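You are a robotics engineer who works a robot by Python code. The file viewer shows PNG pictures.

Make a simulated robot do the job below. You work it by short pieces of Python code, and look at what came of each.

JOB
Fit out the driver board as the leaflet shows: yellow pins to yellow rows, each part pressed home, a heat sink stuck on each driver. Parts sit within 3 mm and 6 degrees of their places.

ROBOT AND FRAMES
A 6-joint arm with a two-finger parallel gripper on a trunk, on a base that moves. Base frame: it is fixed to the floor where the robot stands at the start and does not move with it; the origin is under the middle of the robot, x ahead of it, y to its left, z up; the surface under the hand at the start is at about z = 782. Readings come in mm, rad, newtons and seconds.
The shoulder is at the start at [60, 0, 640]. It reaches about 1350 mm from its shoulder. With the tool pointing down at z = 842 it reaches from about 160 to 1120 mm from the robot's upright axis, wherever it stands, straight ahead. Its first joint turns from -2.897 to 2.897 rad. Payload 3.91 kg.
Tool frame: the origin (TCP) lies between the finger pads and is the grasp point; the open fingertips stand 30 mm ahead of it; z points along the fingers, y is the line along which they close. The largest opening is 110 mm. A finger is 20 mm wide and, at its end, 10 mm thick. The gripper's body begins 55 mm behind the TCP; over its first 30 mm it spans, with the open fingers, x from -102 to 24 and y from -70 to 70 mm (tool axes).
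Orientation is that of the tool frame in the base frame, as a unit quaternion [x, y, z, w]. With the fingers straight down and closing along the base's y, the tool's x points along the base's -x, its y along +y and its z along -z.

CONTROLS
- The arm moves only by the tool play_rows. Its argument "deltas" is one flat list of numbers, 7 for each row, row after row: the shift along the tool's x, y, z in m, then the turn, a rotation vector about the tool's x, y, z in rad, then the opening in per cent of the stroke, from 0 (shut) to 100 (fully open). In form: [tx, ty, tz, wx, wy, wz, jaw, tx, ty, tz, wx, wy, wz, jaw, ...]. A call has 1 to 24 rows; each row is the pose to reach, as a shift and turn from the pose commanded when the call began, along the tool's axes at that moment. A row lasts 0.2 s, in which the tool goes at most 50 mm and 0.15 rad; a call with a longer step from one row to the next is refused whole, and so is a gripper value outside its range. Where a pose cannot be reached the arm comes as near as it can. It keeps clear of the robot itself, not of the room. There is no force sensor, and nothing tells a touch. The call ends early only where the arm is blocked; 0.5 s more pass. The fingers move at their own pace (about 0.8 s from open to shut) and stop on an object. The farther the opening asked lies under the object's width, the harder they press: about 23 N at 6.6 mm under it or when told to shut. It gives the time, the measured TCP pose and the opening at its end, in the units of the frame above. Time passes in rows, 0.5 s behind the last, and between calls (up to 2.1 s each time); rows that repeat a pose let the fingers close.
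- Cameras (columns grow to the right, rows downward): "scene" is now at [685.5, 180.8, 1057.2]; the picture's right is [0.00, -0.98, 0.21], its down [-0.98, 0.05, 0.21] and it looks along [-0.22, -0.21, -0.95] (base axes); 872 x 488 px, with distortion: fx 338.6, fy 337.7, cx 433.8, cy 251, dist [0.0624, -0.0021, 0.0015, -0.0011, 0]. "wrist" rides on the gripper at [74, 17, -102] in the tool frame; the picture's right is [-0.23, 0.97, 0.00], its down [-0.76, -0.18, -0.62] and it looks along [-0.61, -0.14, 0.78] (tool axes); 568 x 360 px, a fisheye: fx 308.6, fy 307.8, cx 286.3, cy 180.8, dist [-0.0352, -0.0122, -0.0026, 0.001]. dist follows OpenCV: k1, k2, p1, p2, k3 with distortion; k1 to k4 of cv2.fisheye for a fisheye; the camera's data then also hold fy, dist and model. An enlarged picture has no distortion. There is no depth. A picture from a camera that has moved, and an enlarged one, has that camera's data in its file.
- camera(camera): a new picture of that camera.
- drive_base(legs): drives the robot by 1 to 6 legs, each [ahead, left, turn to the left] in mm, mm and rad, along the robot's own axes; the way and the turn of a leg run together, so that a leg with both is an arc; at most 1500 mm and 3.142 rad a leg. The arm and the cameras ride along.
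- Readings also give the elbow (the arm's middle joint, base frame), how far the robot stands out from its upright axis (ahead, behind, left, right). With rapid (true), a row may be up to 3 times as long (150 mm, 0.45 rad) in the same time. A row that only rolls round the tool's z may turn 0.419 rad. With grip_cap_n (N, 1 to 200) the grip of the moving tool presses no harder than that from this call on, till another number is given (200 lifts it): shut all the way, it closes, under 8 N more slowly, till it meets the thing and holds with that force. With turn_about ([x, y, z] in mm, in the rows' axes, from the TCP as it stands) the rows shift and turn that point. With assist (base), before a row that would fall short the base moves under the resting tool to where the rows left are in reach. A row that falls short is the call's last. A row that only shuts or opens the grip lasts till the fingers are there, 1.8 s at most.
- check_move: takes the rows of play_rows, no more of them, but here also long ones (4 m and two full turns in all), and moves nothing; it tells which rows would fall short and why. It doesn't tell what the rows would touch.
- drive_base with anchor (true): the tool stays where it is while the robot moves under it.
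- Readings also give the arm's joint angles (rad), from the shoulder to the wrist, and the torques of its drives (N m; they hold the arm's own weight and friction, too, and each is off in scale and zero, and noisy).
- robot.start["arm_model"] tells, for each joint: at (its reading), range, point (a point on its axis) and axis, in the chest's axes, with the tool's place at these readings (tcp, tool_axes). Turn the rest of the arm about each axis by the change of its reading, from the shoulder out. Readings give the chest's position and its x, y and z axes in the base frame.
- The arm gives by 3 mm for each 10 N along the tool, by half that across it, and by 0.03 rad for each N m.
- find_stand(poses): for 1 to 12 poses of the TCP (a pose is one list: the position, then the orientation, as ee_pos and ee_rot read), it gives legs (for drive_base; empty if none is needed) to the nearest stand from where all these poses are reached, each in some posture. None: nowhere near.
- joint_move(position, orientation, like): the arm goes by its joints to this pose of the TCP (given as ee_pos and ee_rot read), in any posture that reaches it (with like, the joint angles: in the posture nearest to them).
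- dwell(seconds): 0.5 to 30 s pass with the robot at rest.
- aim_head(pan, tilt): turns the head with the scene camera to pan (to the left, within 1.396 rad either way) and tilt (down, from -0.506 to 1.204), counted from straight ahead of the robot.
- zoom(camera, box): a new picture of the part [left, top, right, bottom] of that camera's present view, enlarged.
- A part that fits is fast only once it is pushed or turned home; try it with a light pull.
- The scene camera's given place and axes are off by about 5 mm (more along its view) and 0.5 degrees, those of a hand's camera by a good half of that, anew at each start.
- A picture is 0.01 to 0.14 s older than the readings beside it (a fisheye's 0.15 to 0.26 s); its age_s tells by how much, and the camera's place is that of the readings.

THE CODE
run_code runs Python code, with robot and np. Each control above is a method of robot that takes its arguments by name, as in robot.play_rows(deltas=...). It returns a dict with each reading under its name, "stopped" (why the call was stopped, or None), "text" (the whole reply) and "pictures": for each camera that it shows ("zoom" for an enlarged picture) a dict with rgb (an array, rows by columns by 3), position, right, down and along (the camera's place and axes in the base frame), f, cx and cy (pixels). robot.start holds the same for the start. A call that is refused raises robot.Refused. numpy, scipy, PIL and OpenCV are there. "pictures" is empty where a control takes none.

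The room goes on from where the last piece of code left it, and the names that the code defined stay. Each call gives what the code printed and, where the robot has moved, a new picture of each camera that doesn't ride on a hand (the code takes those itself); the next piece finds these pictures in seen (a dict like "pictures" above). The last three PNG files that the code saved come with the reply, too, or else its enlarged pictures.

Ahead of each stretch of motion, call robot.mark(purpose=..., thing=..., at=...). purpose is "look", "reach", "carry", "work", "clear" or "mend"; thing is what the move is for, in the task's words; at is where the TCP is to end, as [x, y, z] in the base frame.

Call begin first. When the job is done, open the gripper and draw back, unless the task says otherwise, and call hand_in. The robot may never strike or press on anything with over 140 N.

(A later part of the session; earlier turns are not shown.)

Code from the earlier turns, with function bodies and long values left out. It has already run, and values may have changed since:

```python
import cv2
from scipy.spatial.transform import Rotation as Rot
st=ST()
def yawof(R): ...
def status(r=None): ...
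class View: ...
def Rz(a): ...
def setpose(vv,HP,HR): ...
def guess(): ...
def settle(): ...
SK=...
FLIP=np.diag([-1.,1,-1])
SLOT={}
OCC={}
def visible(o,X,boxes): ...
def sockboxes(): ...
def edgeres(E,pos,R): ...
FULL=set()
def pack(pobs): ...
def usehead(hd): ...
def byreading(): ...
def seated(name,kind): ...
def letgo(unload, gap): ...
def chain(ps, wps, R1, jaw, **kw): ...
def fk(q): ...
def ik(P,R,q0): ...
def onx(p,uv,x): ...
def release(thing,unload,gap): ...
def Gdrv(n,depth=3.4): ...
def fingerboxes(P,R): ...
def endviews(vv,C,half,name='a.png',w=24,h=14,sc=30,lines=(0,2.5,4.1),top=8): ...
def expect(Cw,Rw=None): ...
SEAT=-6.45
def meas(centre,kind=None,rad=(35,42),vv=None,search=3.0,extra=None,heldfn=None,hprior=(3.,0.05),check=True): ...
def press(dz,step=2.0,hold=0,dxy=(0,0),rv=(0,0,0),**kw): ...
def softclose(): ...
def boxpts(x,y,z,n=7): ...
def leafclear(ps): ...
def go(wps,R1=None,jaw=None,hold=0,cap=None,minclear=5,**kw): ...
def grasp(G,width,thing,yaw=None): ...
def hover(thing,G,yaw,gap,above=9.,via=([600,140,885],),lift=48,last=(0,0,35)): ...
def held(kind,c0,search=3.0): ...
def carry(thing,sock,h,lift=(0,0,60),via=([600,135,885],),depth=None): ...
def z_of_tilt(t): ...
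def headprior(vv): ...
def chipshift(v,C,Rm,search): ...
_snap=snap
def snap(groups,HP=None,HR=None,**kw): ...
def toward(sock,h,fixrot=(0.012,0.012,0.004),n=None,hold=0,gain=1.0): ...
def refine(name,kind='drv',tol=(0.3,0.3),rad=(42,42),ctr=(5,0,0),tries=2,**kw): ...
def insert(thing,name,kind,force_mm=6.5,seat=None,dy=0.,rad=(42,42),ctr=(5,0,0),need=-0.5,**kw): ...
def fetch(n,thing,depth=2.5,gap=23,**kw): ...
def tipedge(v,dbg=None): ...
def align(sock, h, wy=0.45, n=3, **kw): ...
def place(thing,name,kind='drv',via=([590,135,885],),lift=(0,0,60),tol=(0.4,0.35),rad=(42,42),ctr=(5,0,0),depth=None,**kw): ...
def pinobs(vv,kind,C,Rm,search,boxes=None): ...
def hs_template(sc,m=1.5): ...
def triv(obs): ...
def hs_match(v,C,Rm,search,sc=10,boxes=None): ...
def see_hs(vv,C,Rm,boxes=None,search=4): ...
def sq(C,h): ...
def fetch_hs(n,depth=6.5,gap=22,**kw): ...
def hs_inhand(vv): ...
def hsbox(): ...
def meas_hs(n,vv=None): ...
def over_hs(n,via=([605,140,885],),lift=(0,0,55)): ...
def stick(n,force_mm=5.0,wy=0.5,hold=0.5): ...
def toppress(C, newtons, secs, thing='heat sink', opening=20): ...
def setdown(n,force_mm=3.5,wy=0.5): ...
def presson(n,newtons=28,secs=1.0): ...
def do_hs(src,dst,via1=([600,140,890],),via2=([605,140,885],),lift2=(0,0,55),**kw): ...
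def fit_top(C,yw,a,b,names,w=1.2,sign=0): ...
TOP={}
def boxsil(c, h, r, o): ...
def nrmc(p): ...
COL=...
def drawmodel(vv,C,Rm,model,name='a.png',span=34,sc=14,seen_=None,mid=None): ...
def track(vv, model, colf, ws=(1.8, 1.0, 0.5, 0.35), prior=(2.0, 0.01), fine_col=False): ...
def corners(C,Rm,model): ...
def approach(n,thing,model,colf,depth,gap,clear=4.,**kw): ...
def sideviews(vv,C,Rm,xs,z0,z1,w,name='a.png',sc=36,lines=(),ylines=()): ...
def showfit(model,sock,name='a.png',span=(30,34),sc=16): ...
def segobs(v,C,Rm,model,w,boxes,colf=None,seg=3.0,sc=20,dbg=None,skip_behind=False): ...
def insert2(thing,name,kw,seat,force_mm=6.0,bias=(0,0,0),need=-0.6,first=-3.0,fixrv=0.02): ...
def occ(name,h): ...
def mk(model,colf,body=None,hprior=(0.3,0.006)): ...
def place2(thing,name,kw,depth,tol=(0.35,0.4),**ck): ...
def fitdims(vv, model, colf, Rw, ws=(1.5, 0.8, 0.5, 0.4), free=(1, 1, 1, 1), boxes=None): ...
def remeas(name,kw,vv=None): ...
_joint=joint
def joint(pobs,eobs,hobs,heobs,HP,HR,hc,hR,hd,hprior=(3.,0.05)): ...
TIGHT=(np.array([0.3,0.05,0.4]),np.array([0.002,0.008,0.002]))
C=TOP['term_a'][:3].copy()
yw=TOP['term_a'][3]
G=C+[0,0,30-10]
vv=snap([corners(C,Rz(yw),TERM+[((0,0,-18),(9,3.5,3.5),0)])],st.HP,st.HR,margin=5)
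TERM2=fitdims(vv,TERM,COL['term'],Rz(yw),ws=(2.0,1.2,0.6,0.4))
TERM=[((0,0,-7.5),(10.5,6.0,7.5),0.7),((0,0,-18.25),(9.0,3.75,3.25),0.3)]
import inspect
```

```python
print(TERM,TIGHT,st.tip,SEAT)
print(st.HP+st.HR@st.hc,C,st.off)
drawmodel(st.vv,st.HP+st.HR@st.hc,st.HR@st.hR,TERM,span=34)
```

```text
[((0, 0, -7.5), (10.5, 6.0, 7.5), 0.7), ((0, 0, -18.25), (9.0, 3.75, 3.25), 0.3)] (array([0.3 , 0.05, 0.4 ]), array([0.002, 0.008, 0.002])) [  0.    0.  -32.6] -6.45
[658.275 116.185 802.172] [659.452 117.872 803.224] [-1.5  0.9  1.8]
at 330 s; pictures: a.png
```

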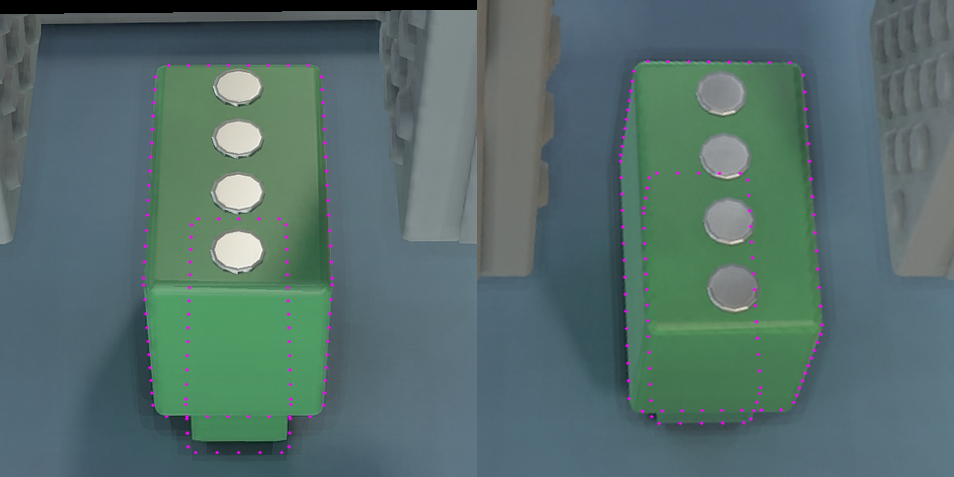

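```python
vv=st.vv
st.href=None
expect(st.HP+st.HR@st.hc+[0.4,0,-0.3],Rz(-0.01))
m=fitdims(vv,TERM[:1],None,Rz(-0.01),ws=(0.7,0.5,0.4,0.4))
print(m,st.HP+st.HR@st.hc-C)
drawmodel(vv,st.HP+st.HR@st.hc,st.HR@st.hR,m+[((0,0,-18.25),(8.5,3.5,3.25),0.1)],span=34,sc=20)
```

```text
size [21.082 11.956 14.643] r 0.55 n 52 med 0.024 rot [2.975 0.355 2.672]
[((0, 0, np.float64(-7.321495699221386)), (np.float64(10.541115647500092), np.float64(5.978110623912738), np.float64(7.321495699221386)), 0.5486479809432099)] [-0.959 -1.684 -1.233]
at 330 s; pictures: a.png
```

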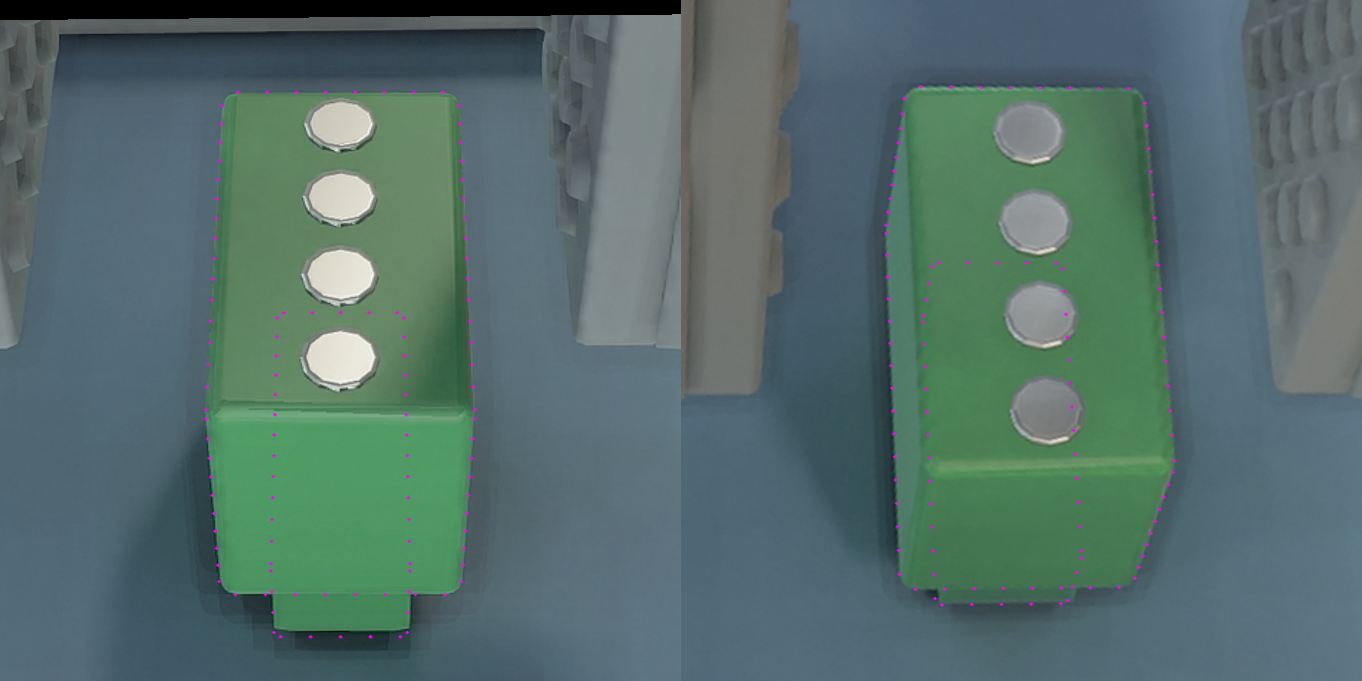

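```python
TBODY=[((0,0,-7.35),(10.53,5.99,7.35),0.57)]
TERM=[TBODY[0],((0,0,-17.8),(8.9,3.5,3.0),0.2)]
d=C-(st.HP+st.HR@st.hc); st.off=st.off+d; st.HP,st.HR=guess(); print(st.off)
st.tip=np.array([0,0,-21.5])
st.cover=lambda:[corners(st.hc,st.hR,TERM)]
grasp(G,12,'green terminal')
settle(); byreading(); st.HP,st.HR=guess(); expect(C,Rz(yw)); st.hc[1]=0.15
vv=snap([corners(C,Rz(yw),TERM)],st.HP,st.HR)
st.href=None
track(vv,TBODY,None,ws=(0.9,0.6,0.4,0.35),prior=(1.,0.006))
drawmodel(vv,st.HP+st.HR@st.hc,st.HR@st.hR,TERM,span=34,sc=18)
```

```text
[-0.541  2.584  3.033]
soft 332.2 12.0
t 332.7 P [661.3 117.6 821.8] cmd-err [1.308 2.313 1.609] rot-err(mrad,base) [0.009 3.036 1.991] yaw -0.008 gap 10.9
t 333.2 P [661.3 117.6 821.8] cmd-err [1.308 2.313 1.609] rot-err(mrad,base) [ 0.01   3.03  -0.009] yaw -0.01 gap 10.9
part [-0.21   0.425 18.78 ] tilt [-11.033   1.914  -0.343] {'s_he': (11, 0.072), 'w_he': (4, 0.014)}
at 333 s; pictures: scene, a.png
```

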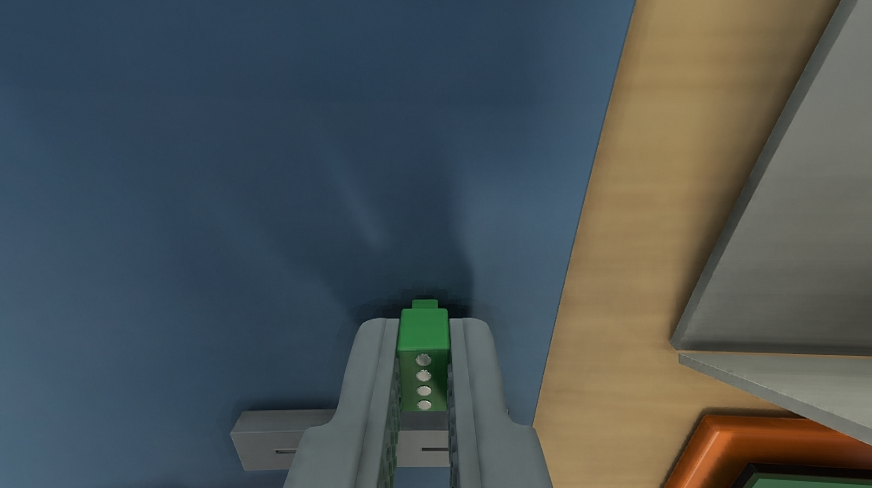

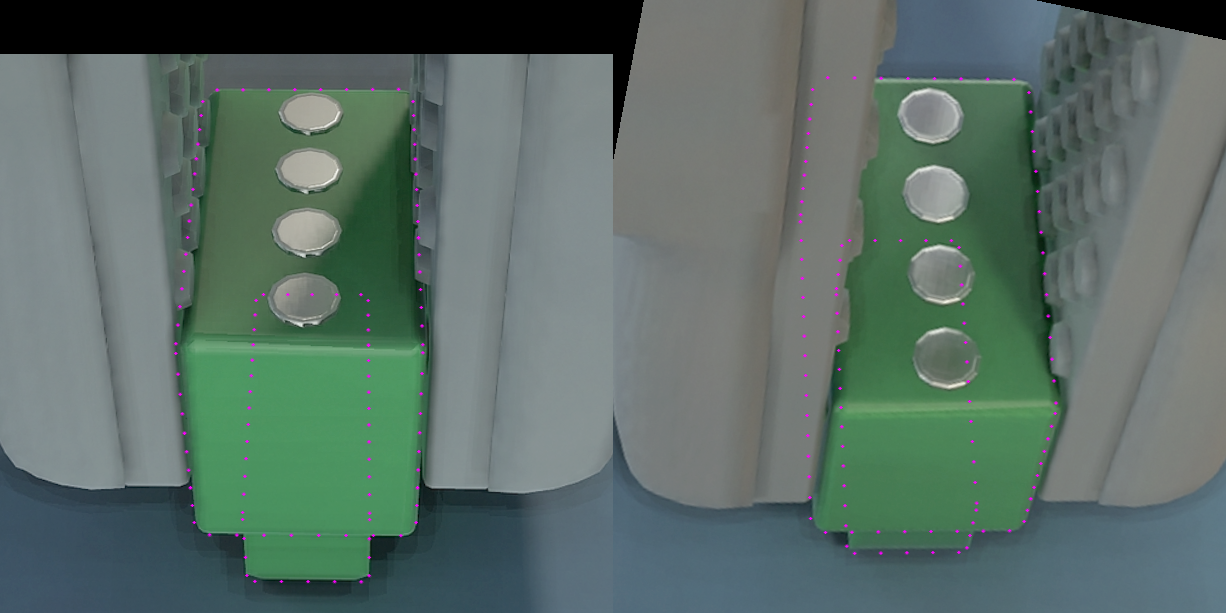

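```python
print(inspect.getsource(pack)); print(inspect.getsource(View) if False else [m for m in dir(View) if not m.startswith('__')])
def screwobs(vv,Cw,Rw,boxes,zs=0.3,xs=(-7.5,-2.5,2.5,7.5),dbg=None):
    out={}
    for cam,v in vv.items():
        o=[]
        for x in xs:
            X=np.array([x,0,zs]); pts=np.array([Cw+Rw@(X+[a,b,0]) for a in(-1.9,1.9) for b in(-1.9,1.9)])
            if not visible(v.pos,pts,boxes).all(): continue
            sc=20; O=Cw+Rw@(X-[2.5,2.5,0]); im,ok=v.rect(O,Rw[:,0],Rw[:,1],5,5,sc)
            if ok.mean()<0.98: continue
            f=im.astype(np.float32); g=(f[...,1]-0.5*(f[...,0]+f[...,2]))/(f.mean(2)+20)
            m=(g<0.5*np.median(np.r_[g[:8].ravel(),g[-8:].ravel()])+0.5*np.median(g[40:60,40:60])).astype(np.uint8)
            n,lab,stt,cen=cv2.connectedComponentsWithStats(m); k=lab[50,50]
            if k==0: continue
            if dbg is not None: dbg.append((cam,x,stt[k,2:4]/sc,(cen[k]+0.5)/sc-2.5))
            u=(cen[k]+0.5)/sc; o.append((X,v.nrm(O+Rw[:,0]*u[0]+Rw[:,1]*u[1])))
        out[cam]=o
    return out
st.hc[1]=0.15; st.hR=FLIP.copy()
track(vv,TERM,None,ws=(0.6,0.4,0.35),prior=(np.array([1.,0.1,1.]),np.array([0.003,0.008,0.002])))
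D=[]; so=screwobs(vv,st.HP+st.HR@st.hc,st.HR@st.hR,fingerboxes(st.HP,st.HR),dbg=D)
for x in D: print(x)
drawmodel(vv,st.HP+st.HR@st.hc,st.HR@st.hR,TERM,span=34,sc=18)
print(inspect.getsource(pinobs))
```

```text
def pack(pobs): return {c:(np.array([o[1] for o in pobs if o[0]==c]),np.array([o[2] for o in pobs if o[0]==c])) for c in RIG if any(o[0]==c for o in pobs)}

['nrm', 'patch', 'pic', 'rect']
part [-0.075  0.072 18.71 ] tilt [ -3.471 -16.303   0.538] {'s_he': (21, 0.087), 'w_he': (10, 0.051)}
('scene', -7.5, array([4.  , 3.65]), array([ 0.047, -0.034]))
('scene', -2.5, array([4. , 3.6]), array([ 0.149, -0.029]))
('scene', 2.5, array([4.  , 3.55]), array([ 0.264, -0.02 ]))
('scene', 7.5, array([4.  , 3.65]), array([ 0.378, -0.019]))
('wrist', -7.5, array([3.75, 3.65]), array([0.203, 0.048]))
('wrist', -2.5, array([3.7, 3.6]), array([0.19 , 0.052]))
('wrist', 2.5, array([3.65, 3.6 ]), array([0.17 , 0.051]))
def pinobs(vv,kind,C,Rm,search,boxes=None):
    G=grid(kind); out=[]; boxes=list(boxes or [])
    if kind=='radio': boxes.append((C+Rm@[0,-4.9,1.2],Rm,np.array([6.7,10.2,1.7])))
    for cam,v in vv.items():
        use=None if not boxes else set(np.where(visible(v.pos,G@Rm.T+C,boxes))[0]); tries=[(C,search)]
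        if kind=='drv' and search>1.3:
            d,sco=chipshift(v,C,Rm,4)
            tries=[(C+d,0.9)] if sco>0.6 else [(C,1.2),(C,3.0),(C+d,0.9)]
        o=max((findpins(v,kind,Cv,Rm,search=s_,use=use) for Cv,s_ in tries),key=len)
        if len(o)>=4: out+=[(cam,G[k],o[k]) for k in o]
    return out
at 333 s; pictures: a.png
```

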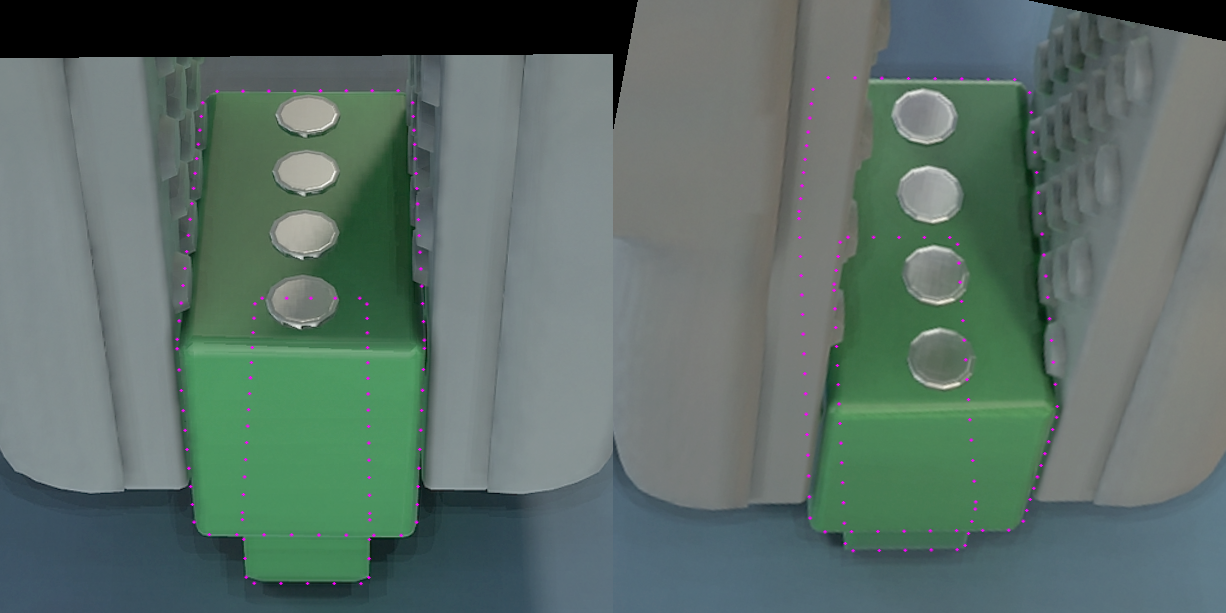

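```python
expect(st.HP+st.HR@st.hc,Rz(yw)); print(Rot.from_matrix(FLIP.T@st.hR).as_rotvec()*1000)
hR0=st.hR.copy()
P,R=st.HP,st.HR; hc,hR,hd=st.hc,st.hR,st.hd
for w in (0.5,0.35,0.35):
    he={c:segobs(v,P+R@hc,R@hR,TBODY,w,fingerboxes(P,R)) for c,v in vv.items()}
    _,_,hc,hR,hd,info=_joint([],{},[],he,P,R,np.array([hc[0],0.12,hc[2]]),hR0,hd,(np.array([1.,0.05,1.]),np.array([0.001,0.001,0.001]))); usehead(hd); setpose(vv,P,R)
print(hc,Rot.from_matrix(FLIP.T@hR).as_rotvec()*1000,info); st.hc,st.hR=hc,hR
Cw,Rw=P+R@hc,R@hR
D=[]; so=screwobs(vv,Cw,Rw,fingerboxes(P,R),dbg=D)
for x in D: print(x)
for c,v in vv.items():
    o=Rw.T@(v.pos-Cw); print(c,o)
    for M,n,q,Z in segobs(v,Cw,Rw,TERM,0.6,fingerboxes(P,R)):
        d=Rw.T@(v.R@q); t=np.cross(n,Z); pl=np.cross(n,t); s=((M-o)@Z)/(d@Z); X=o+d*s
        print('  ',M.round(1),n.round(2),round((X-M)@n,3))
```

```text
[ 2.525 -3.503 -0.508]
[-0.156  0.128 18.745] [ 2.347 -3.428 -0.491] {'s_he': (12, 0.042), 'w_he': (4, 0.007)}
('scene', -7.5, array([3.9, 3.6]), array([-0.088, -0.014]))
('scene', -2.5, array([3.95, 3.6 ]), array([-0.071, -0.005]))
('scene', 2.5, array([4. , 3.6]), array([-0.024,  0.016]))
('scene', 7.5, array([4.  , 3.65]), array([0.033, 0.022]))
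('wrist', -7.5, array([3.75, 3.65]), array([ 0.089, -0.007]))
('wrist', -2.5, array([3.75, 3.6 ]), array([ 0.11 , -0.009]))
('wrist', 2.5, array([3.7, 3.6]), array([ 0.131, -0.008]))
scene [66.308 -1.836 56.015]
   [-10.3  -3.4  -0.1] [-0.6  0.   0.8] 0.023
   [-10.3   0.   -0.1] [-0.6  0.   0.8] 0.015
   [ 10.4  -3.4 -14.5] [ 0.78 -0.   -0.63] 0.007
   [ 10.4   0.  -14.5] [ 0.78 -0.   -0.63] 0.024
   [ 10.4   3.4 -14.5] [ 0.78 -0.   -0.63] -0.0
   [ 10.   -6.  -12.2] [ 0.06 -1.    0.  ] 0.06
   [10. -6. -9.] [ 0.06 -1.    0.  ] 0.009
   [ 10.    6.  -12.2] [ 0.13  0.99 -0.  ] -0.068
   [10.  6. -9.] [ 0.13  0.99 -0.  ] 0.175
   [10.   6.  -5.7] [ 0.13  0.99 -0.  ] 0.208
   [  8.9  -2.4 -20.7] [ 0.8 -0.  -0.6] -0.136
   [  8.9  -1.2 -20.7] [ 0.8 -0.  -0.6] -0.123
   [  8.9   0.  -20.7] [ 0.8 -0.  -0.6] -0.117
   [  8.9   1.2 -20.7] [ 0.8 -0.  -0.6] -0.116
   [  8.9   2.4 -20.7] [ 0.8 -0.  -0.6] -0.137
   [  8.7  -3.5 -19.7] [ 0.03 -1.    0.  ] 0.081
   [  8.7  -3.5 -18.4] [ 0.03 -1.    0.  ] 0.103
   [  8.7   3.5 -19.7] [ 0.09  1.   -0.  ] -0.036
   [  8.7   3.5 -18.4] [ 0.09  1.   -0.  ] -0.018
wrist [-72.463  17.063 120.117]
   [-10.5  -3.4 -14.4] [-0.91  0.   -0.42] -0.002
   [-10.5   0.  -14.4] [-0.91  0.   -0.42] 0.013
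   [-10.5   3.4 -14.4] [-0.91  0.   -0.42] 0.01
   [10.4 -3.4 -0.2] [ 0.83 -0.    0.56] -0.005
   [ -8.9  -2.4 -20.7] [-0.91  0.   -0.41] -0.196
   [ -8.9  -1.2 -20.7] [-0.91  0.   -0.41] -0.19
   [ -8.9   0.  -20.7] [-0.91  0.   -0.41] -0.189
   [ -8.9   1.2 -20.7] [-0.91  0.   -0.41] -0.192
   [ -8.9   2.4 -20.7] [-0.91  0.   -0.41] -0.185
   [ -8.8  -3.5 -19.7] [-0.3  -0.95  0.  ] 0.136
at 333 s; pictures: none, as the robot has not moved
```

```python
TERM=[TBODY[0],((0,0,-17.8),(8.62,3.52,3.17),0.2)]
SCR={'scene':{-7.5:-0.095,-2.5:-0.057,2.5:-0.018,7.5:0.02},'wrist':{-7.5:0.089,-2.5:0.11,2.5:0.131,7.5:0.15}}
def termfn(vv,P,R,hc,hR,it):
    w=[0.8,0.5,0.35,0.3][it]; Cw,Rw=P+R@hc,R@hR; fb=fingerboxes(P,R)
    so=screwobs(vv,Cw,Rw,fb)
    hobs=[(c,X+[SCR[c][float(X[0])],0,0],q) for c in so for X,q in so[c]]
    return hobs,{c:segobs(v,Cw,Rw,TERM,w,fb+sockboxes()) for c,v in vv.items()}
kwT=dict(kind=None,rad=(42,46),ctr=(0,12,0),**mk(TERM,COL['term'],hprior=TIGHT)); kwT['heldfn']=termfn
st.href=(st.hc.copy(),st.hR.copy())
print(SLOT.keys(),FULL,OCC.keys())
carry('green terminal',SK['t0'],3.2,lift=(0,0,62),via=([588,50,892],),depth=-6.5)
e,rv=remeas('t0',kwT); showfit(TERM,SK['t0'])
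```

```text
dict_keys(['d00y', 'd00b', 'd01y', 'd01b', 'd02y', 'd02b', 'd10y', 'd10b', 'd11y', 'd11b', 'd12y', 'd12b', 'procy', 'procb', 'rady', 'radb', 'f10l', 'f10r', 'f15l', 'f15r', 'rell', 'relr', 't0', 't1', 'fanl', 'fanr']) {'f10', 'd10', 'd12', 'f15', 'd00', 'd11', 'd02', 'rel', 'd01', 'proc', 'rad'} dict_keys(['proc', 'cap0', 'cap1', 'cap2', 'radio', 'd10', 'd11', 'd12', 'd00', 'd01', 'd02', 'hsd02', 'hsd01', 'hsd00', 'hsd12', 'hsd11', 'hsd10', 'f10', 'f15', 'relay'])
leaflet clearance 12.2
t 336.3 P [ 532.1 -203.7  848.8] cmd-err [-1.776 -0.512  2.651] rot-err(mrad,base) [ 1.286 -0.411  1.52 ] yaw -0.016 gap 10.9
t 336.8 P [ 532.5 -203.9  848.9] cmd-err [-1.376 -0.712  2.751] rot-err(mrad,base) [ 1.286 -0.411  1.52 ] yaw -0.016 gap 10.9
{'s_p': (9, 0.032), 'w_p': (11, 0.025), 's_e': (2, 0.149), 'w_e': (11, 0.055), 's_hp': (4, 0.054), 'w_hp': (3, 0.056), 's_he': (22, 0.026), 'w_he': (9, 0.017)} head [ 0.837 -4.964]
hand [ 532.072 -203.027  848.112] off [-1.804  0.16   1.963] [6.538 2.218 1.665] held [-0.205  0.176 18.754] tilt [ 2.635 -4.913  0.352]
TIP off socket [-0.802  0.661  3.654] rot mrad [ 1.846 -2.242  2.504]
at 337 s; pictures: scene, a.png
```

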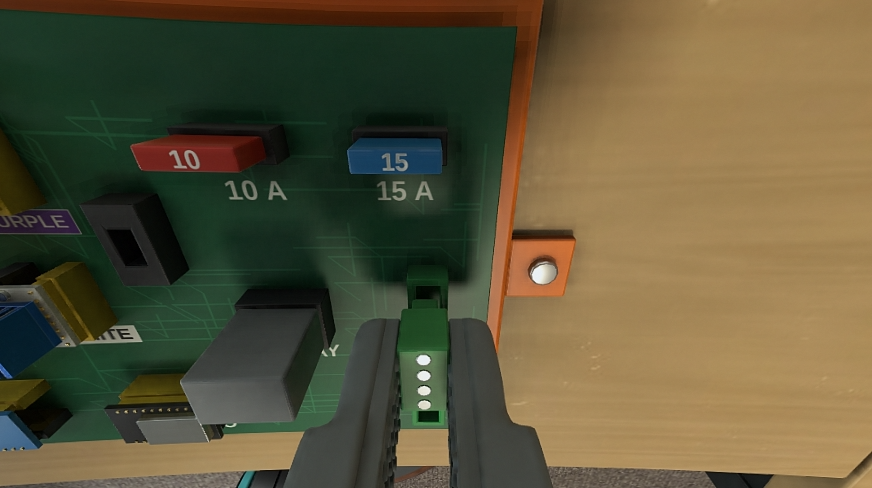

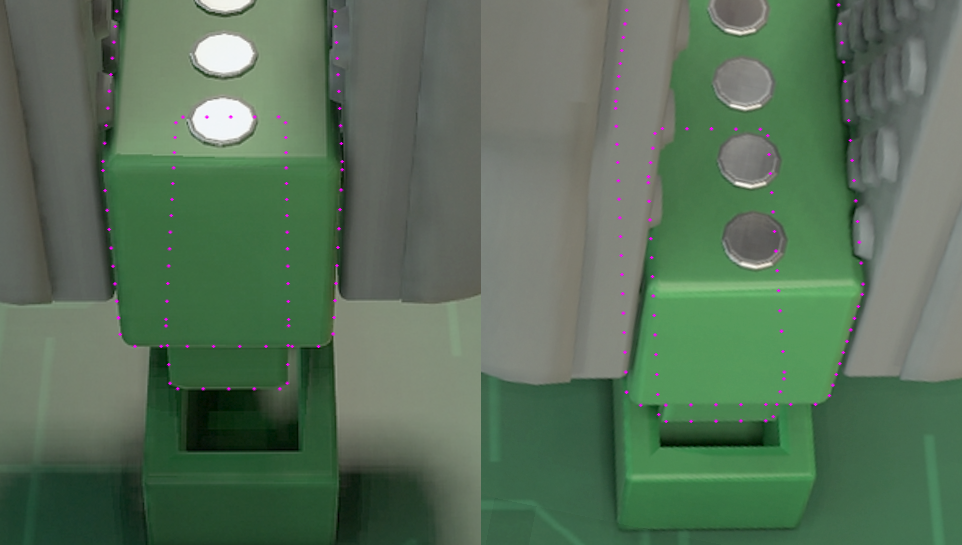

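```python
align(SK['t0'],1.2,fixrot=(0.025,0.03,0.02),wy=0.45); e,rv=remeas('t0',kwT); showfit(TERM,SK['t0'])
```

```text
shift [ 0.43  -0.477 -2.454] turn [0. 0. 0.]
t 338.1 P [ 534.3 -204.   844.6] cmd-err [-0.006 -0.335  0.905] rot-err(mrad,base) [ 1.286 -0.411  1.52 ] yaw -0.016 gap 10.9
{'s_p': (9, 0.069), 'w_p': (12, 0.037), 's_e': (1, 0.058), 'w_e': (11, 0.057), 's_hp': (4, 0.031), 'w_hp': (3, 0.062), 's_he': (22, 0.016), 'w_he': (9, 0.017)} head [ 2.008 -4.756]
hand [ 532.92  -203.102  845.663] off [-1.386  0.563  1.969] [5.454 6.807 0.352] held [-0.192  0.057 18.743] tilt [-0.245 -5.121 -2.327]
TIP off socket [-0.145  0.374  1.216] rot mrad [-2.212  2.118 -1.464]
at 338 s; pictures: scene, a.png
```

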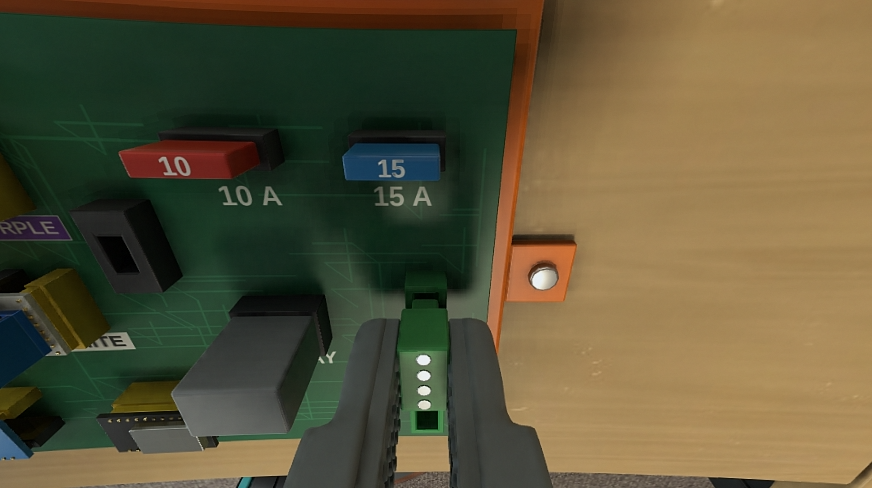

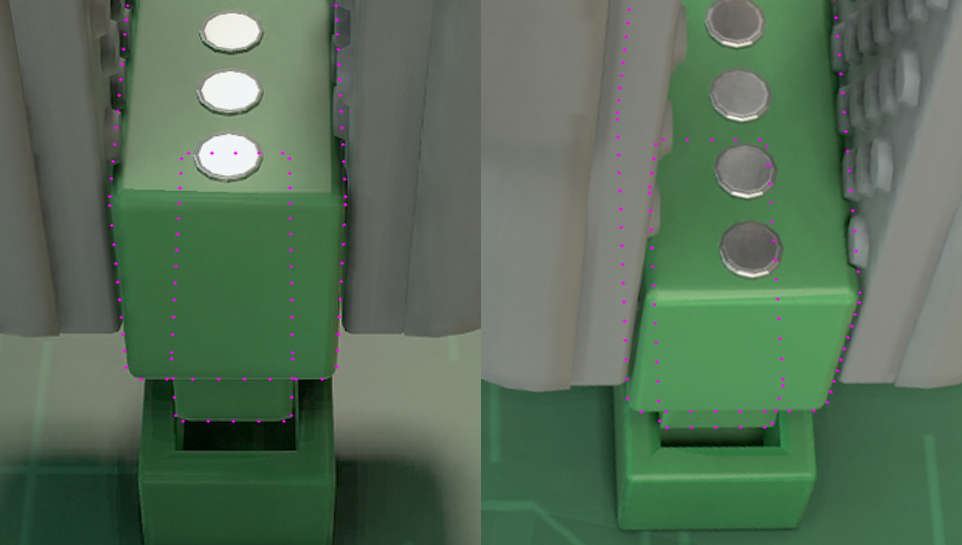

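```python
ok=insert2('green terminal','t0',kwT,-6.5,force_mm=6.0); print(ok); showfit(TERM,SK['t0'])
```

```text
shift [ 0.138 -0.377 -4.216]
t 339.6 P [ 533.  -204.2  842.4] cmd-err [-1.445 -0.159  2.921] rot-err(mrad,base) [-0.696  1.599 -0.486] yaw -0.018 gap 10.9
{'s_p': (7, 0.052), 'w_p': (12, 0.028), 'w_e': (11, 0.051), 's_hp': (4, 0.055), 'w_hp': (3, 0.056), 's_he': (15, 0.033), 'w_he': (4, 0.006)} head [ 0.722 -5.056]
hand [ 533.634 -203.574  842.974] off [-0.811  0.467  3.495] [5.041 6.451 1.247] held [-0.231  0.178 18.744] tilt [ 2.106 -6.523  0.092]
TIP off socket [ 0.66   0.07  -1.475] rot mrad [-0.255  0.354  1.843]
give 1.5954214294921258
t 341.2 P [ 533.7 -203.6  838. ] cmd-err [-0.414  0.471  7.951] rot-err(mrad,base) [-2.749 -4.383 -0.464] yaw -0.018 gap 10.9
[-1.68, -9.72, -1.2, -14.4, 0.66, 0.14, -0.01]
{'s_p': (6, 0.061), 'w_p': (12, 0.035), 's_e': (5, 0.031), 'w_e': (10, 0.07), 's_hp': (4, 0.062), 'w_hp': (3, 0.046), 's_he': (12, 0.011), 'w_he': (4, 0.009)} head [ 0.747 -5.082]
hand [ 533.308 -203.508  837.726] off [-0.806  0.562  7.677] [3.402 3.423 1.628] held [-0.235  0.174 18.741] tilt [ 1.608 -7.06  -0.23 ]
TIP off socket [ 0.472  0.051 -6.719] rot mrad [-2.337 -3.241  1.902]
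give 5.777413512226849
True
at 341 s; pictures: scene, a.png
```

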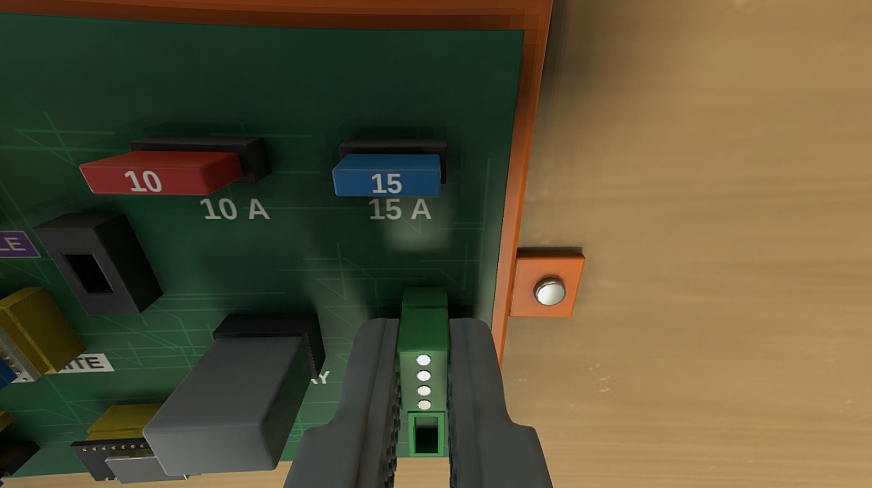

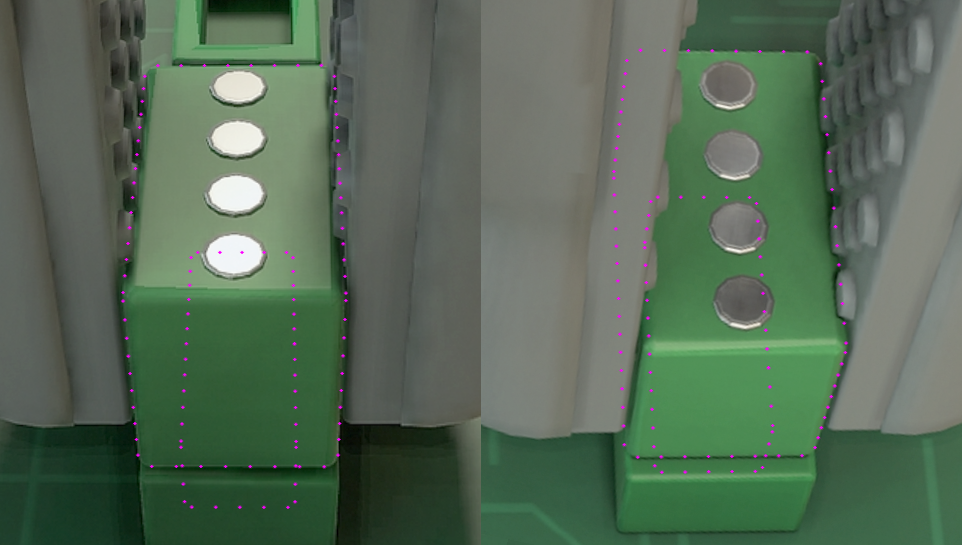

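```python
release('green terminal',4.3,22); occ('t0',(10.5,6,7.5))
st.href=None
n='term_b'; C=TOP[n][:3]; yw=TOP[n][3]; G=C+[0,0,20]
hover('green terminal',G,yw,22,above=14.,via=([530,-20,888],),lift=52,last=(0,0,40))
st.HP,st.HR=guess(); expect(C,Rz(yw)); vv=snap([corners(C,Rz(yw),TERM)],st.HP,st.HR)
track(vv,TERM,COL['term'],ws=(1.8,1.0,0.5,0.35),prior=(2.,0.01)); print(st.HP+st.HR@st.hc-C, yawof(st.HR))
drawmodel(vv,st.HP+st.HR@st.hc,st.HR@st.hR,TERM,span=34,sc=16)
```

```text
leaflet clearance 54.0
t 345.0 P [526.2 117.5 836.4] cmd-err [-1.258  0.856  1.263] rot-err(mrad,base) [ 2.197 -1.357 -1.753] yaw 0.1782 gap 21.9
t 345.5 P [526.2 117.5 836.5] cmd-err [-1.258  0.856  1.363] rot-err(mrad,base) [ 2.197 -1.357 -1.753] yaw 0.1782 gap 21.9
part [-1.413 -0.439 33.775] tilt [3.777 3.667 3.719] {'s_he': (33, 0.021), 'w_he': (31, 0.013)}
[ 1.469 -0.179  0.225] 0.17999999999999974
at 346 s; pictures: scene, a.png
```

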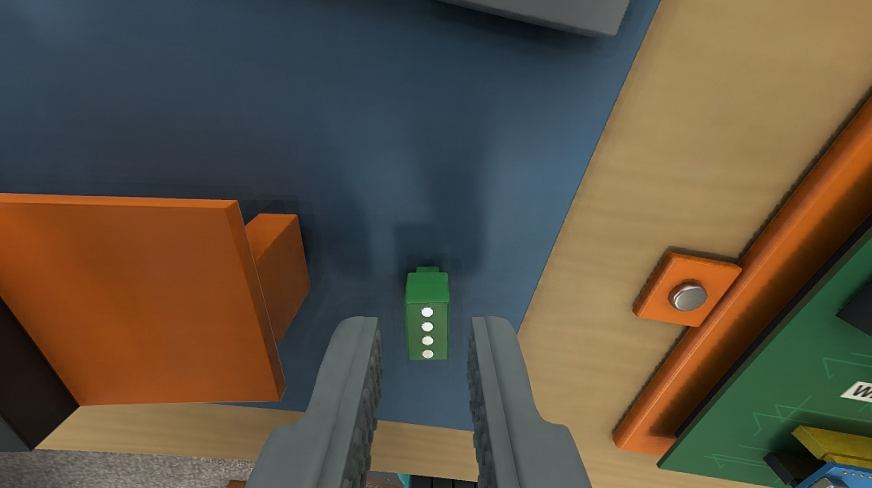

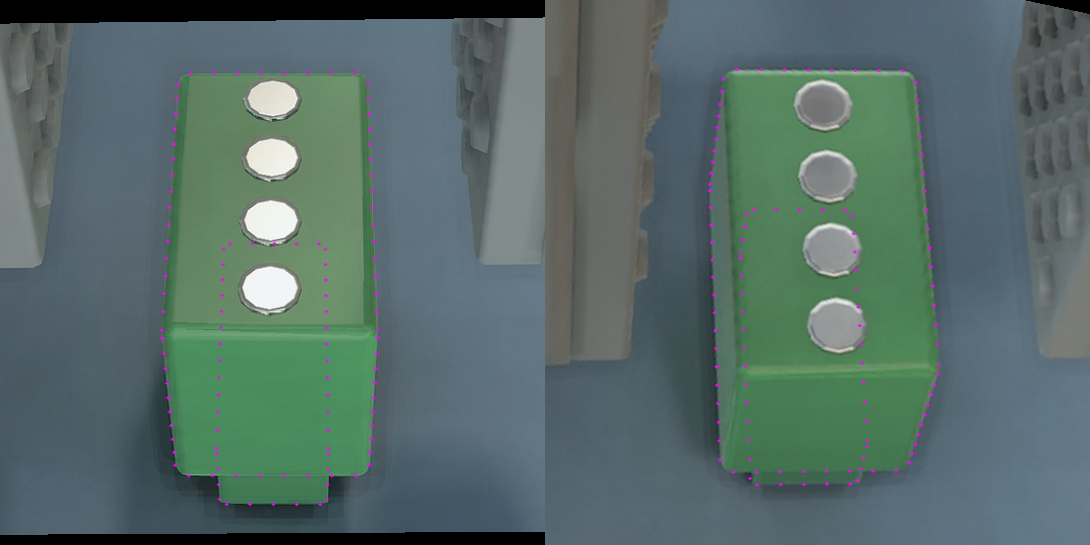

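```python
d=C-(st.HP+st.HR@st.hc); st.off=st.off+d; st.HP,st.HR=guess(); setpose(vv,st.HP,st.HR); print('off',st.off)
FC=np.array([526.2,223.2,817.3]); FR=Rz(0.157)
def boxpts(c,h,C,Rm): return np.array([C+Rm@(np.array(c,float)+np.array(h)*[a,b,d]) for a in(-1,1) for b in(-1,1) for d in(-1,1)])
_snap([boxpts((0,-64,-20),(14,8,17),FC,FR),boxpts((0,-45,-2),(26,26,3),FC,FR),boxpts((0,-15,4),(26,14,7),FC,FR)],st.HP,st.HR,vv=vv,margin=2)
VB1=(vv,st.HP.copy(),st.HR.copy(),np.array(st.hd).copy())
import copy
VB1v={c:copy.copy(v) for c,v in vv.items()}
grasp(G,12,'green terminal')
settle(); byreading(); st.HP,st.HR=guess(); expect(C,Rz(yw)); st.hc[1]=0.15
vv=snap([corners(C,Rz(yw),TERM)],st.HP,st.HR)
P,R=st.HP,st.HR; hc,hR,hd=st.hc,st.hR,st.hd; hR0=hR.copy()
for it in (0,0,1,2,3):
    ho,he=termfn(vv,P,R,hc,hR,it)
    _,_,hc,hR,hd,info=_joint([],{},ho,he,P,R,hc,hR0,hd,(np.array([1.,0.1,1.]),np.array([0.003,0.005,0.003]))); usehead(hd); setpose(vv,P,R)
print(hc,Rot.from_matrix(FLIP.T@hR).as_rotvec()*1000,info); st.hc,st.hR=hc,hR; st.href=(hc.copy(),hR.copy())
d=C-(st.HP+st.HR@st.hc); print(d); st.off=st.off+d; st.HP,st.HR=guess(); setpose(vv,st.HP,st.HR)
drawmodel(vv,st.HP+st.HR@st.hc,st.HR@st.hR,TERM,span=34,sc=16)
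_snap([boxpts((0,-64,-20),(14,8,17),FC,FR),boxpts((0,-45,-2),(26,26,3),FC,FR)],st.HP,st.HR,vv=vv,margin=2)
VB2v={c:copy.copy(v) for c,v in vv.items()}
BR=[((0,0,-2),(25,69,2),0.3),((0,0,5),(25,25,5),0.5),((0,-64,-16.5),(10,5,12.5),0.3),((0,-64,-32.3),(5,2.5,3.25),0.2)]
drawmodel(VB1v,FC,FR,BR,name='b.png',span=(60,70),sc=10,mid=FC+FR@[0,-62,-16])
drawmodel(VB2v,FC,FR,BR,name='c.png',span=(60,70),sc=10,mid=FC+FR@[0,-62,-16])
```

```text
off [-2.969  1.079  1.575]
soft 347.2 11.8
t 347.9 P [527.9 117.1 822.2] cmd-err [-1.027  0.635  0.837] rot-err(mrad,base) [-0.155  2.447 -1.766] yaw 0.1782 gap 10.9
t 348.4 P [528.  117.1 822.2] cmd-err [-0.927  0.635  0.837] rot-err(mrad,base) [-0.155  2.447 -1.766] yaw 0.1782 gap 10.9
[-0.182  0.173 20.561] [-1.781 -5.141  1.961] {'s_hp': (4, 0.026), 'w_hp': (3, 0.024), 's_he': (19, 0.03), 'w_he': (10, 0.007)}
[-0.73  -0.253  0.899]
at 348 s; pictures: scene, a.png, b.png, c.png
```

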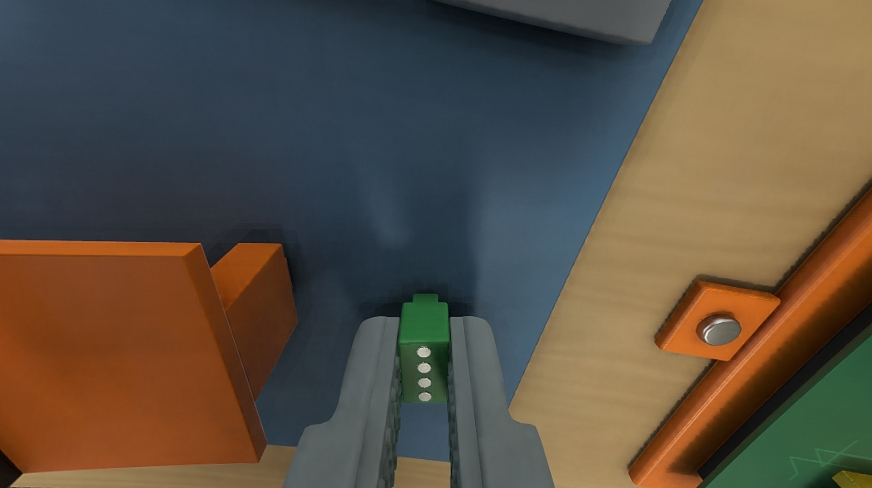

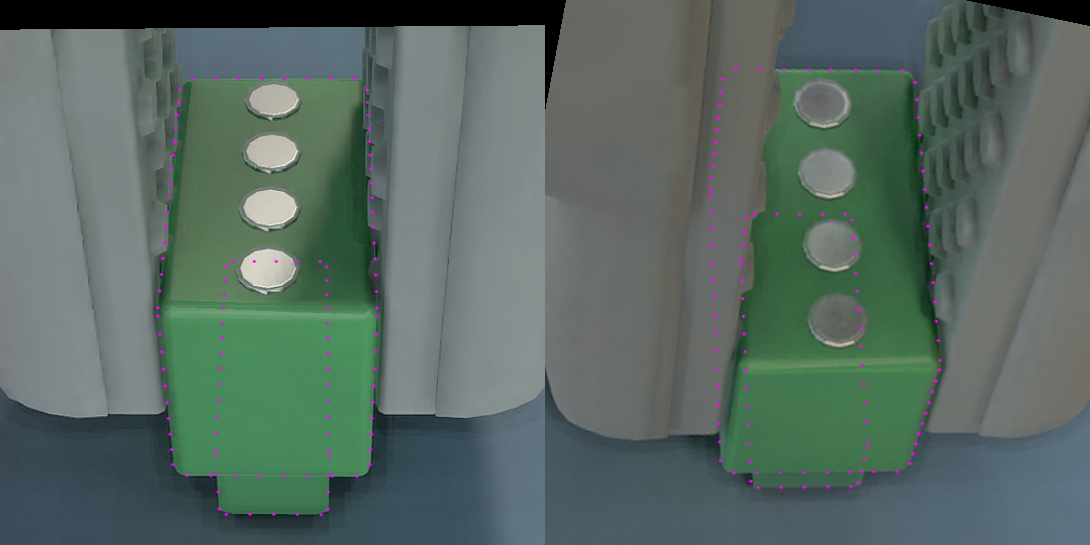

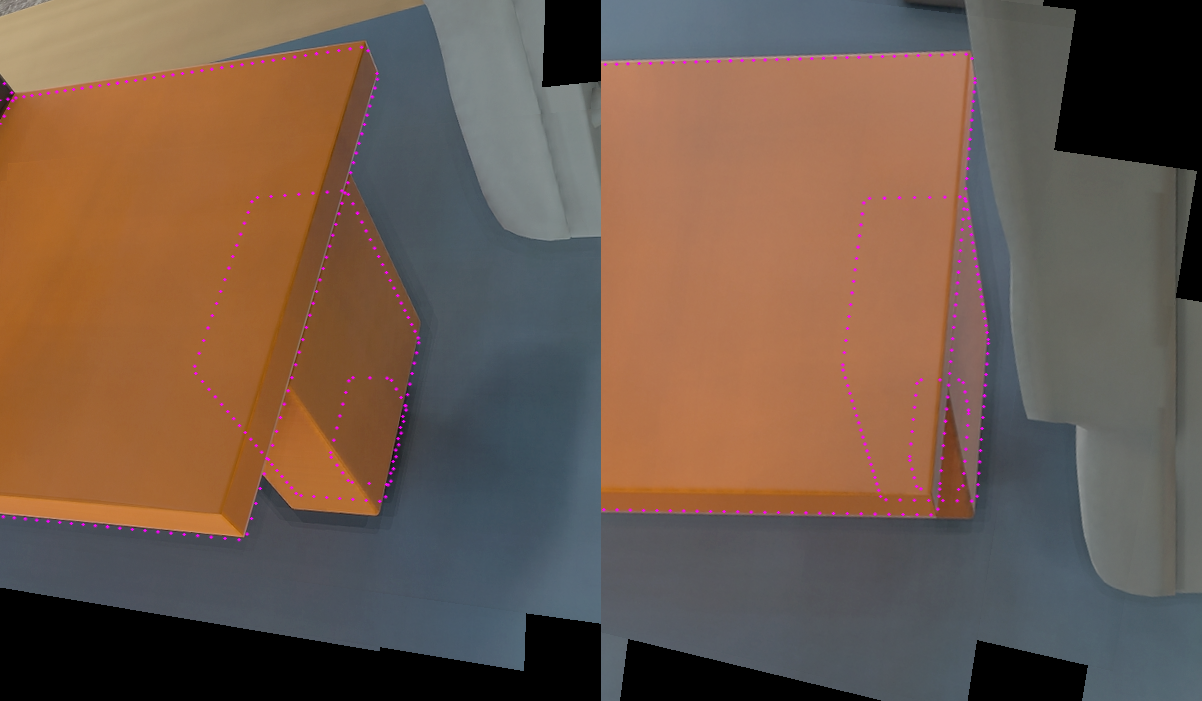

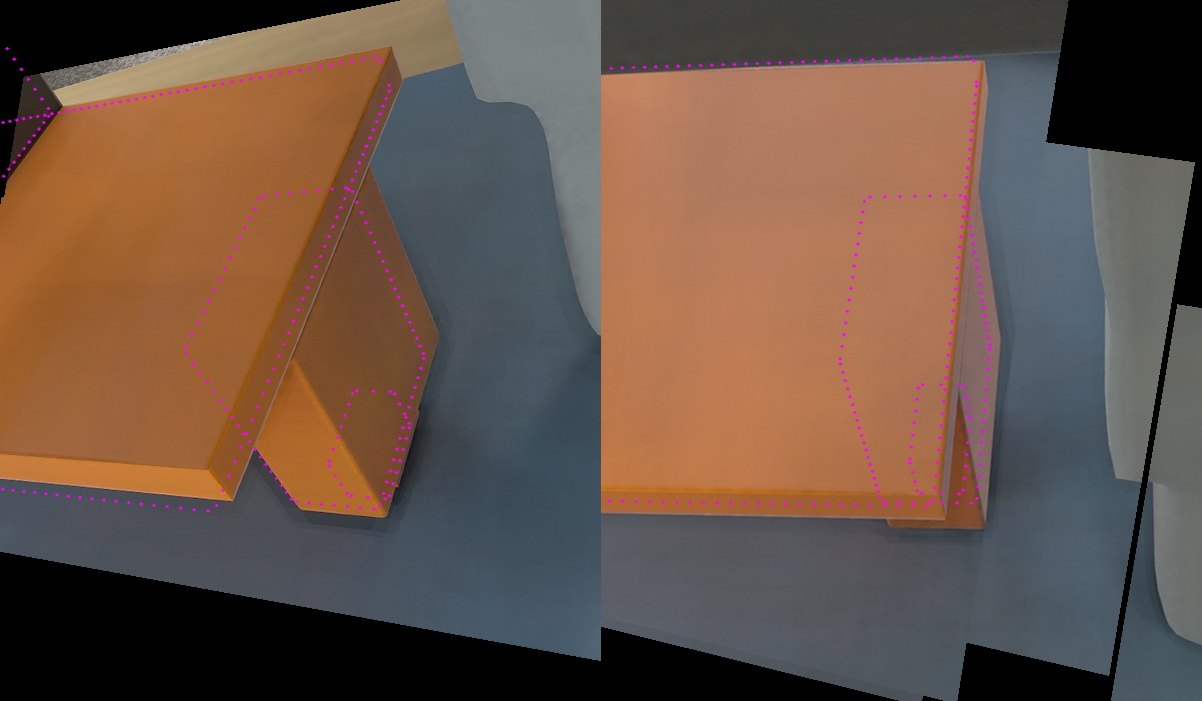

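```python
kwT1=dict(kwT); kwT1['ctr']=(10,22,0); kwT1['rad']=(40,46)
ok=place2('green terminal','t1',kwT1,-6.5,lift=(0,0,58),via=([505,-30,892],)); print(ok); showfit(TERM,SK['t1'])
```

```text
leaflet clearance 74.5
t 351.3 P [ 489.3 -202.7  847. ] cmd-err [-2.598 -0.081 -0.964] rot-err(mrad,base) [5.165 1.88  3.961] yaw -0.016 gap 10.9
t 351.8 P [ 489.3 -202.5  846.9] cmd-err [-2.598  0.119 -1.064] rot-err(mrad,base) [5.165 1.88  3.961] yaw -0.016 gap 10.9
{'s_p': (6, 0.076), 'w_p': (11, 0.036), 's_e': (2, 0.125), 's_hp': (4, 0.084), 'w_hp': (3, 0.056), 's_he': (22, 0.037), 'w_he': (10, 0.026)} head [ 0.612 -4.806]
hand [ 489.743 -202.261  848.075] off [-2.155  0.358  0.11 ] [7.738 8.495 4.787] held [-0.209  0.197 20.631] tilt [-1.226 -6.919  2.677]
TIP off socket [-1.437  0.883  1.741] rot mrad [3.208 3.752 5.506]
shift [ 0.868 -0.602 -0.541] turn [0. 0. 0.]
t 353.1 P [ 492.1 -202.6  848.5] cmd-err [-0.667  0.621  1.076] rot-err(mrad,base) [5.165 1.88  3.961] yaw -0.016 gap 10.9
{'s_p': (6, 0.072), 'w_p': (11, 0.019), 's_e': (1, 0.033), 'w_e': (1, 0.007), 's_hp': (4, 0.072), 'w_hp': (3, 0.062), 's_he': (21, 0.023), 'w_he': (10, 0.02)} head [ 0.648 -4.756]
hand [ 491.256 -202.911  848.822] off [-1.51   0.31   1.399] [6.688 9.427 4.425] held [-0.206  0.205 20.624] tilt [-1.873 -7.926  2.723]
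TIP off socket [0.067 0.21  2.495] rot mrad [1.495 3.659 5.197]
True
at 353 s; pictures: scene, a.png
```

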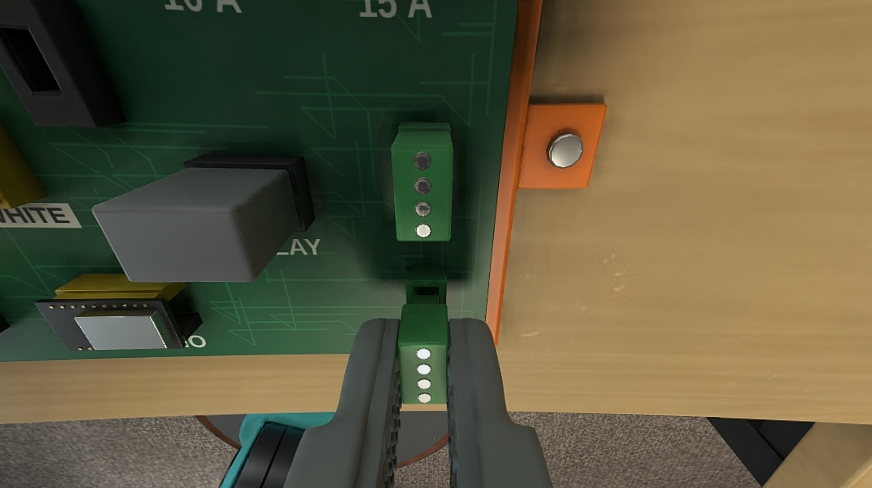

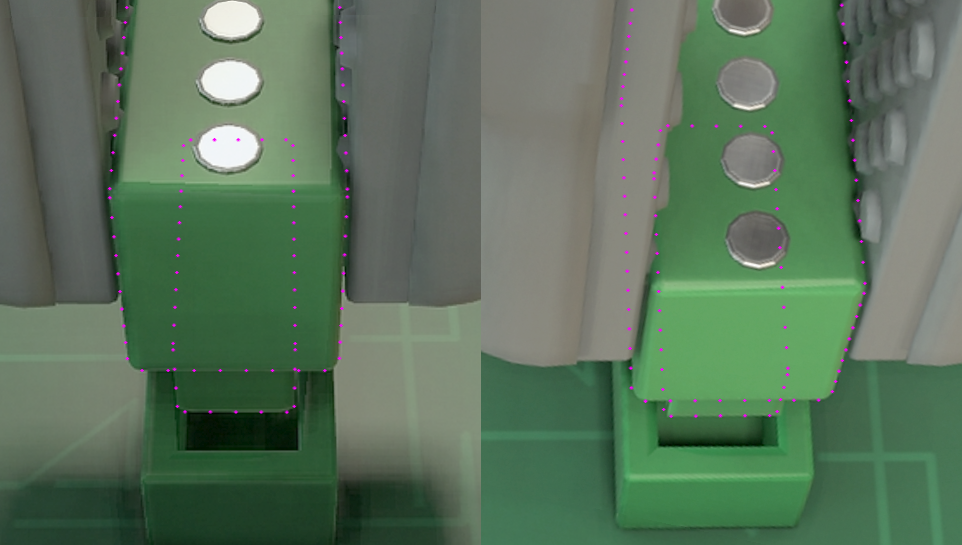

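```python
ok=insert2('green terminal','t1',kwT1,-6.6,force_mm=6.0); print(ok); showfit(TERM,SK['t1'])
```

```text
shift [-0.071 -0.209 -5.996]
t 354.8 P [ 492.4 -203.1  844.1] cmd-err [-0.296  0.33   2.672] rot-err(mrad,base) [3.165 1.9   3.963] yaw -0.016 gap 10.9
{'s_p': (6, 0.059), 'w_p': (11, 0.028), 'w_e': (1, 0.005), 's_hp': (4, 0.064), 'w_hp': (3, 0.059), 's_he': (14, 0.023), 'w_he': (5, 0.013)} head [ 0.701 -4.789]
hand [ 491.798 -202.941  844.884] off [-0.899  0.489  3.456] [5.031 9.112 4.723] held [-0.207  0.194 20.617] tilt [ -1.847 -10.107   2.539]
TIP off socket [ 0.671  0.11  -1.437] rot mrad [-0.127  1.133  5.312]
give 1.5562214093655258
t 356.6 P [ 492.3 -203.4  839.2] cmd-err [-0.06   0.079  7.379] rot-err(mrad,base) [ 5.145 -0.12   3.964] yaw -0.016 gap 10.9
[0.06, -6.26, -1.17, -14.53, -0.22, -0.02, 0.0]
{'s_p': (6, 0.053), 'w_p': (11, 0.025), 's_hp': (4, 0.068), 'w_hp': (3, 0.056), 's_he': (12, 0.014), 'w_he': (5, 0.014)} head [ 0.712 -5.009]
hand [ 491.269 -203.1    839.627] off [-1.091  0.379  7.807] [8.06  7.988 4.839] held [-0.231  0.2   20.646] tilt [ -2.352 -10.653   2.315]
TIP off socket [ 0.226  0.065 -6.722] rot mrad [ 2.416 -0.484  5.19 ]
give 5.906564122954
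True
at 357 s; pictures: scene, a.png
```

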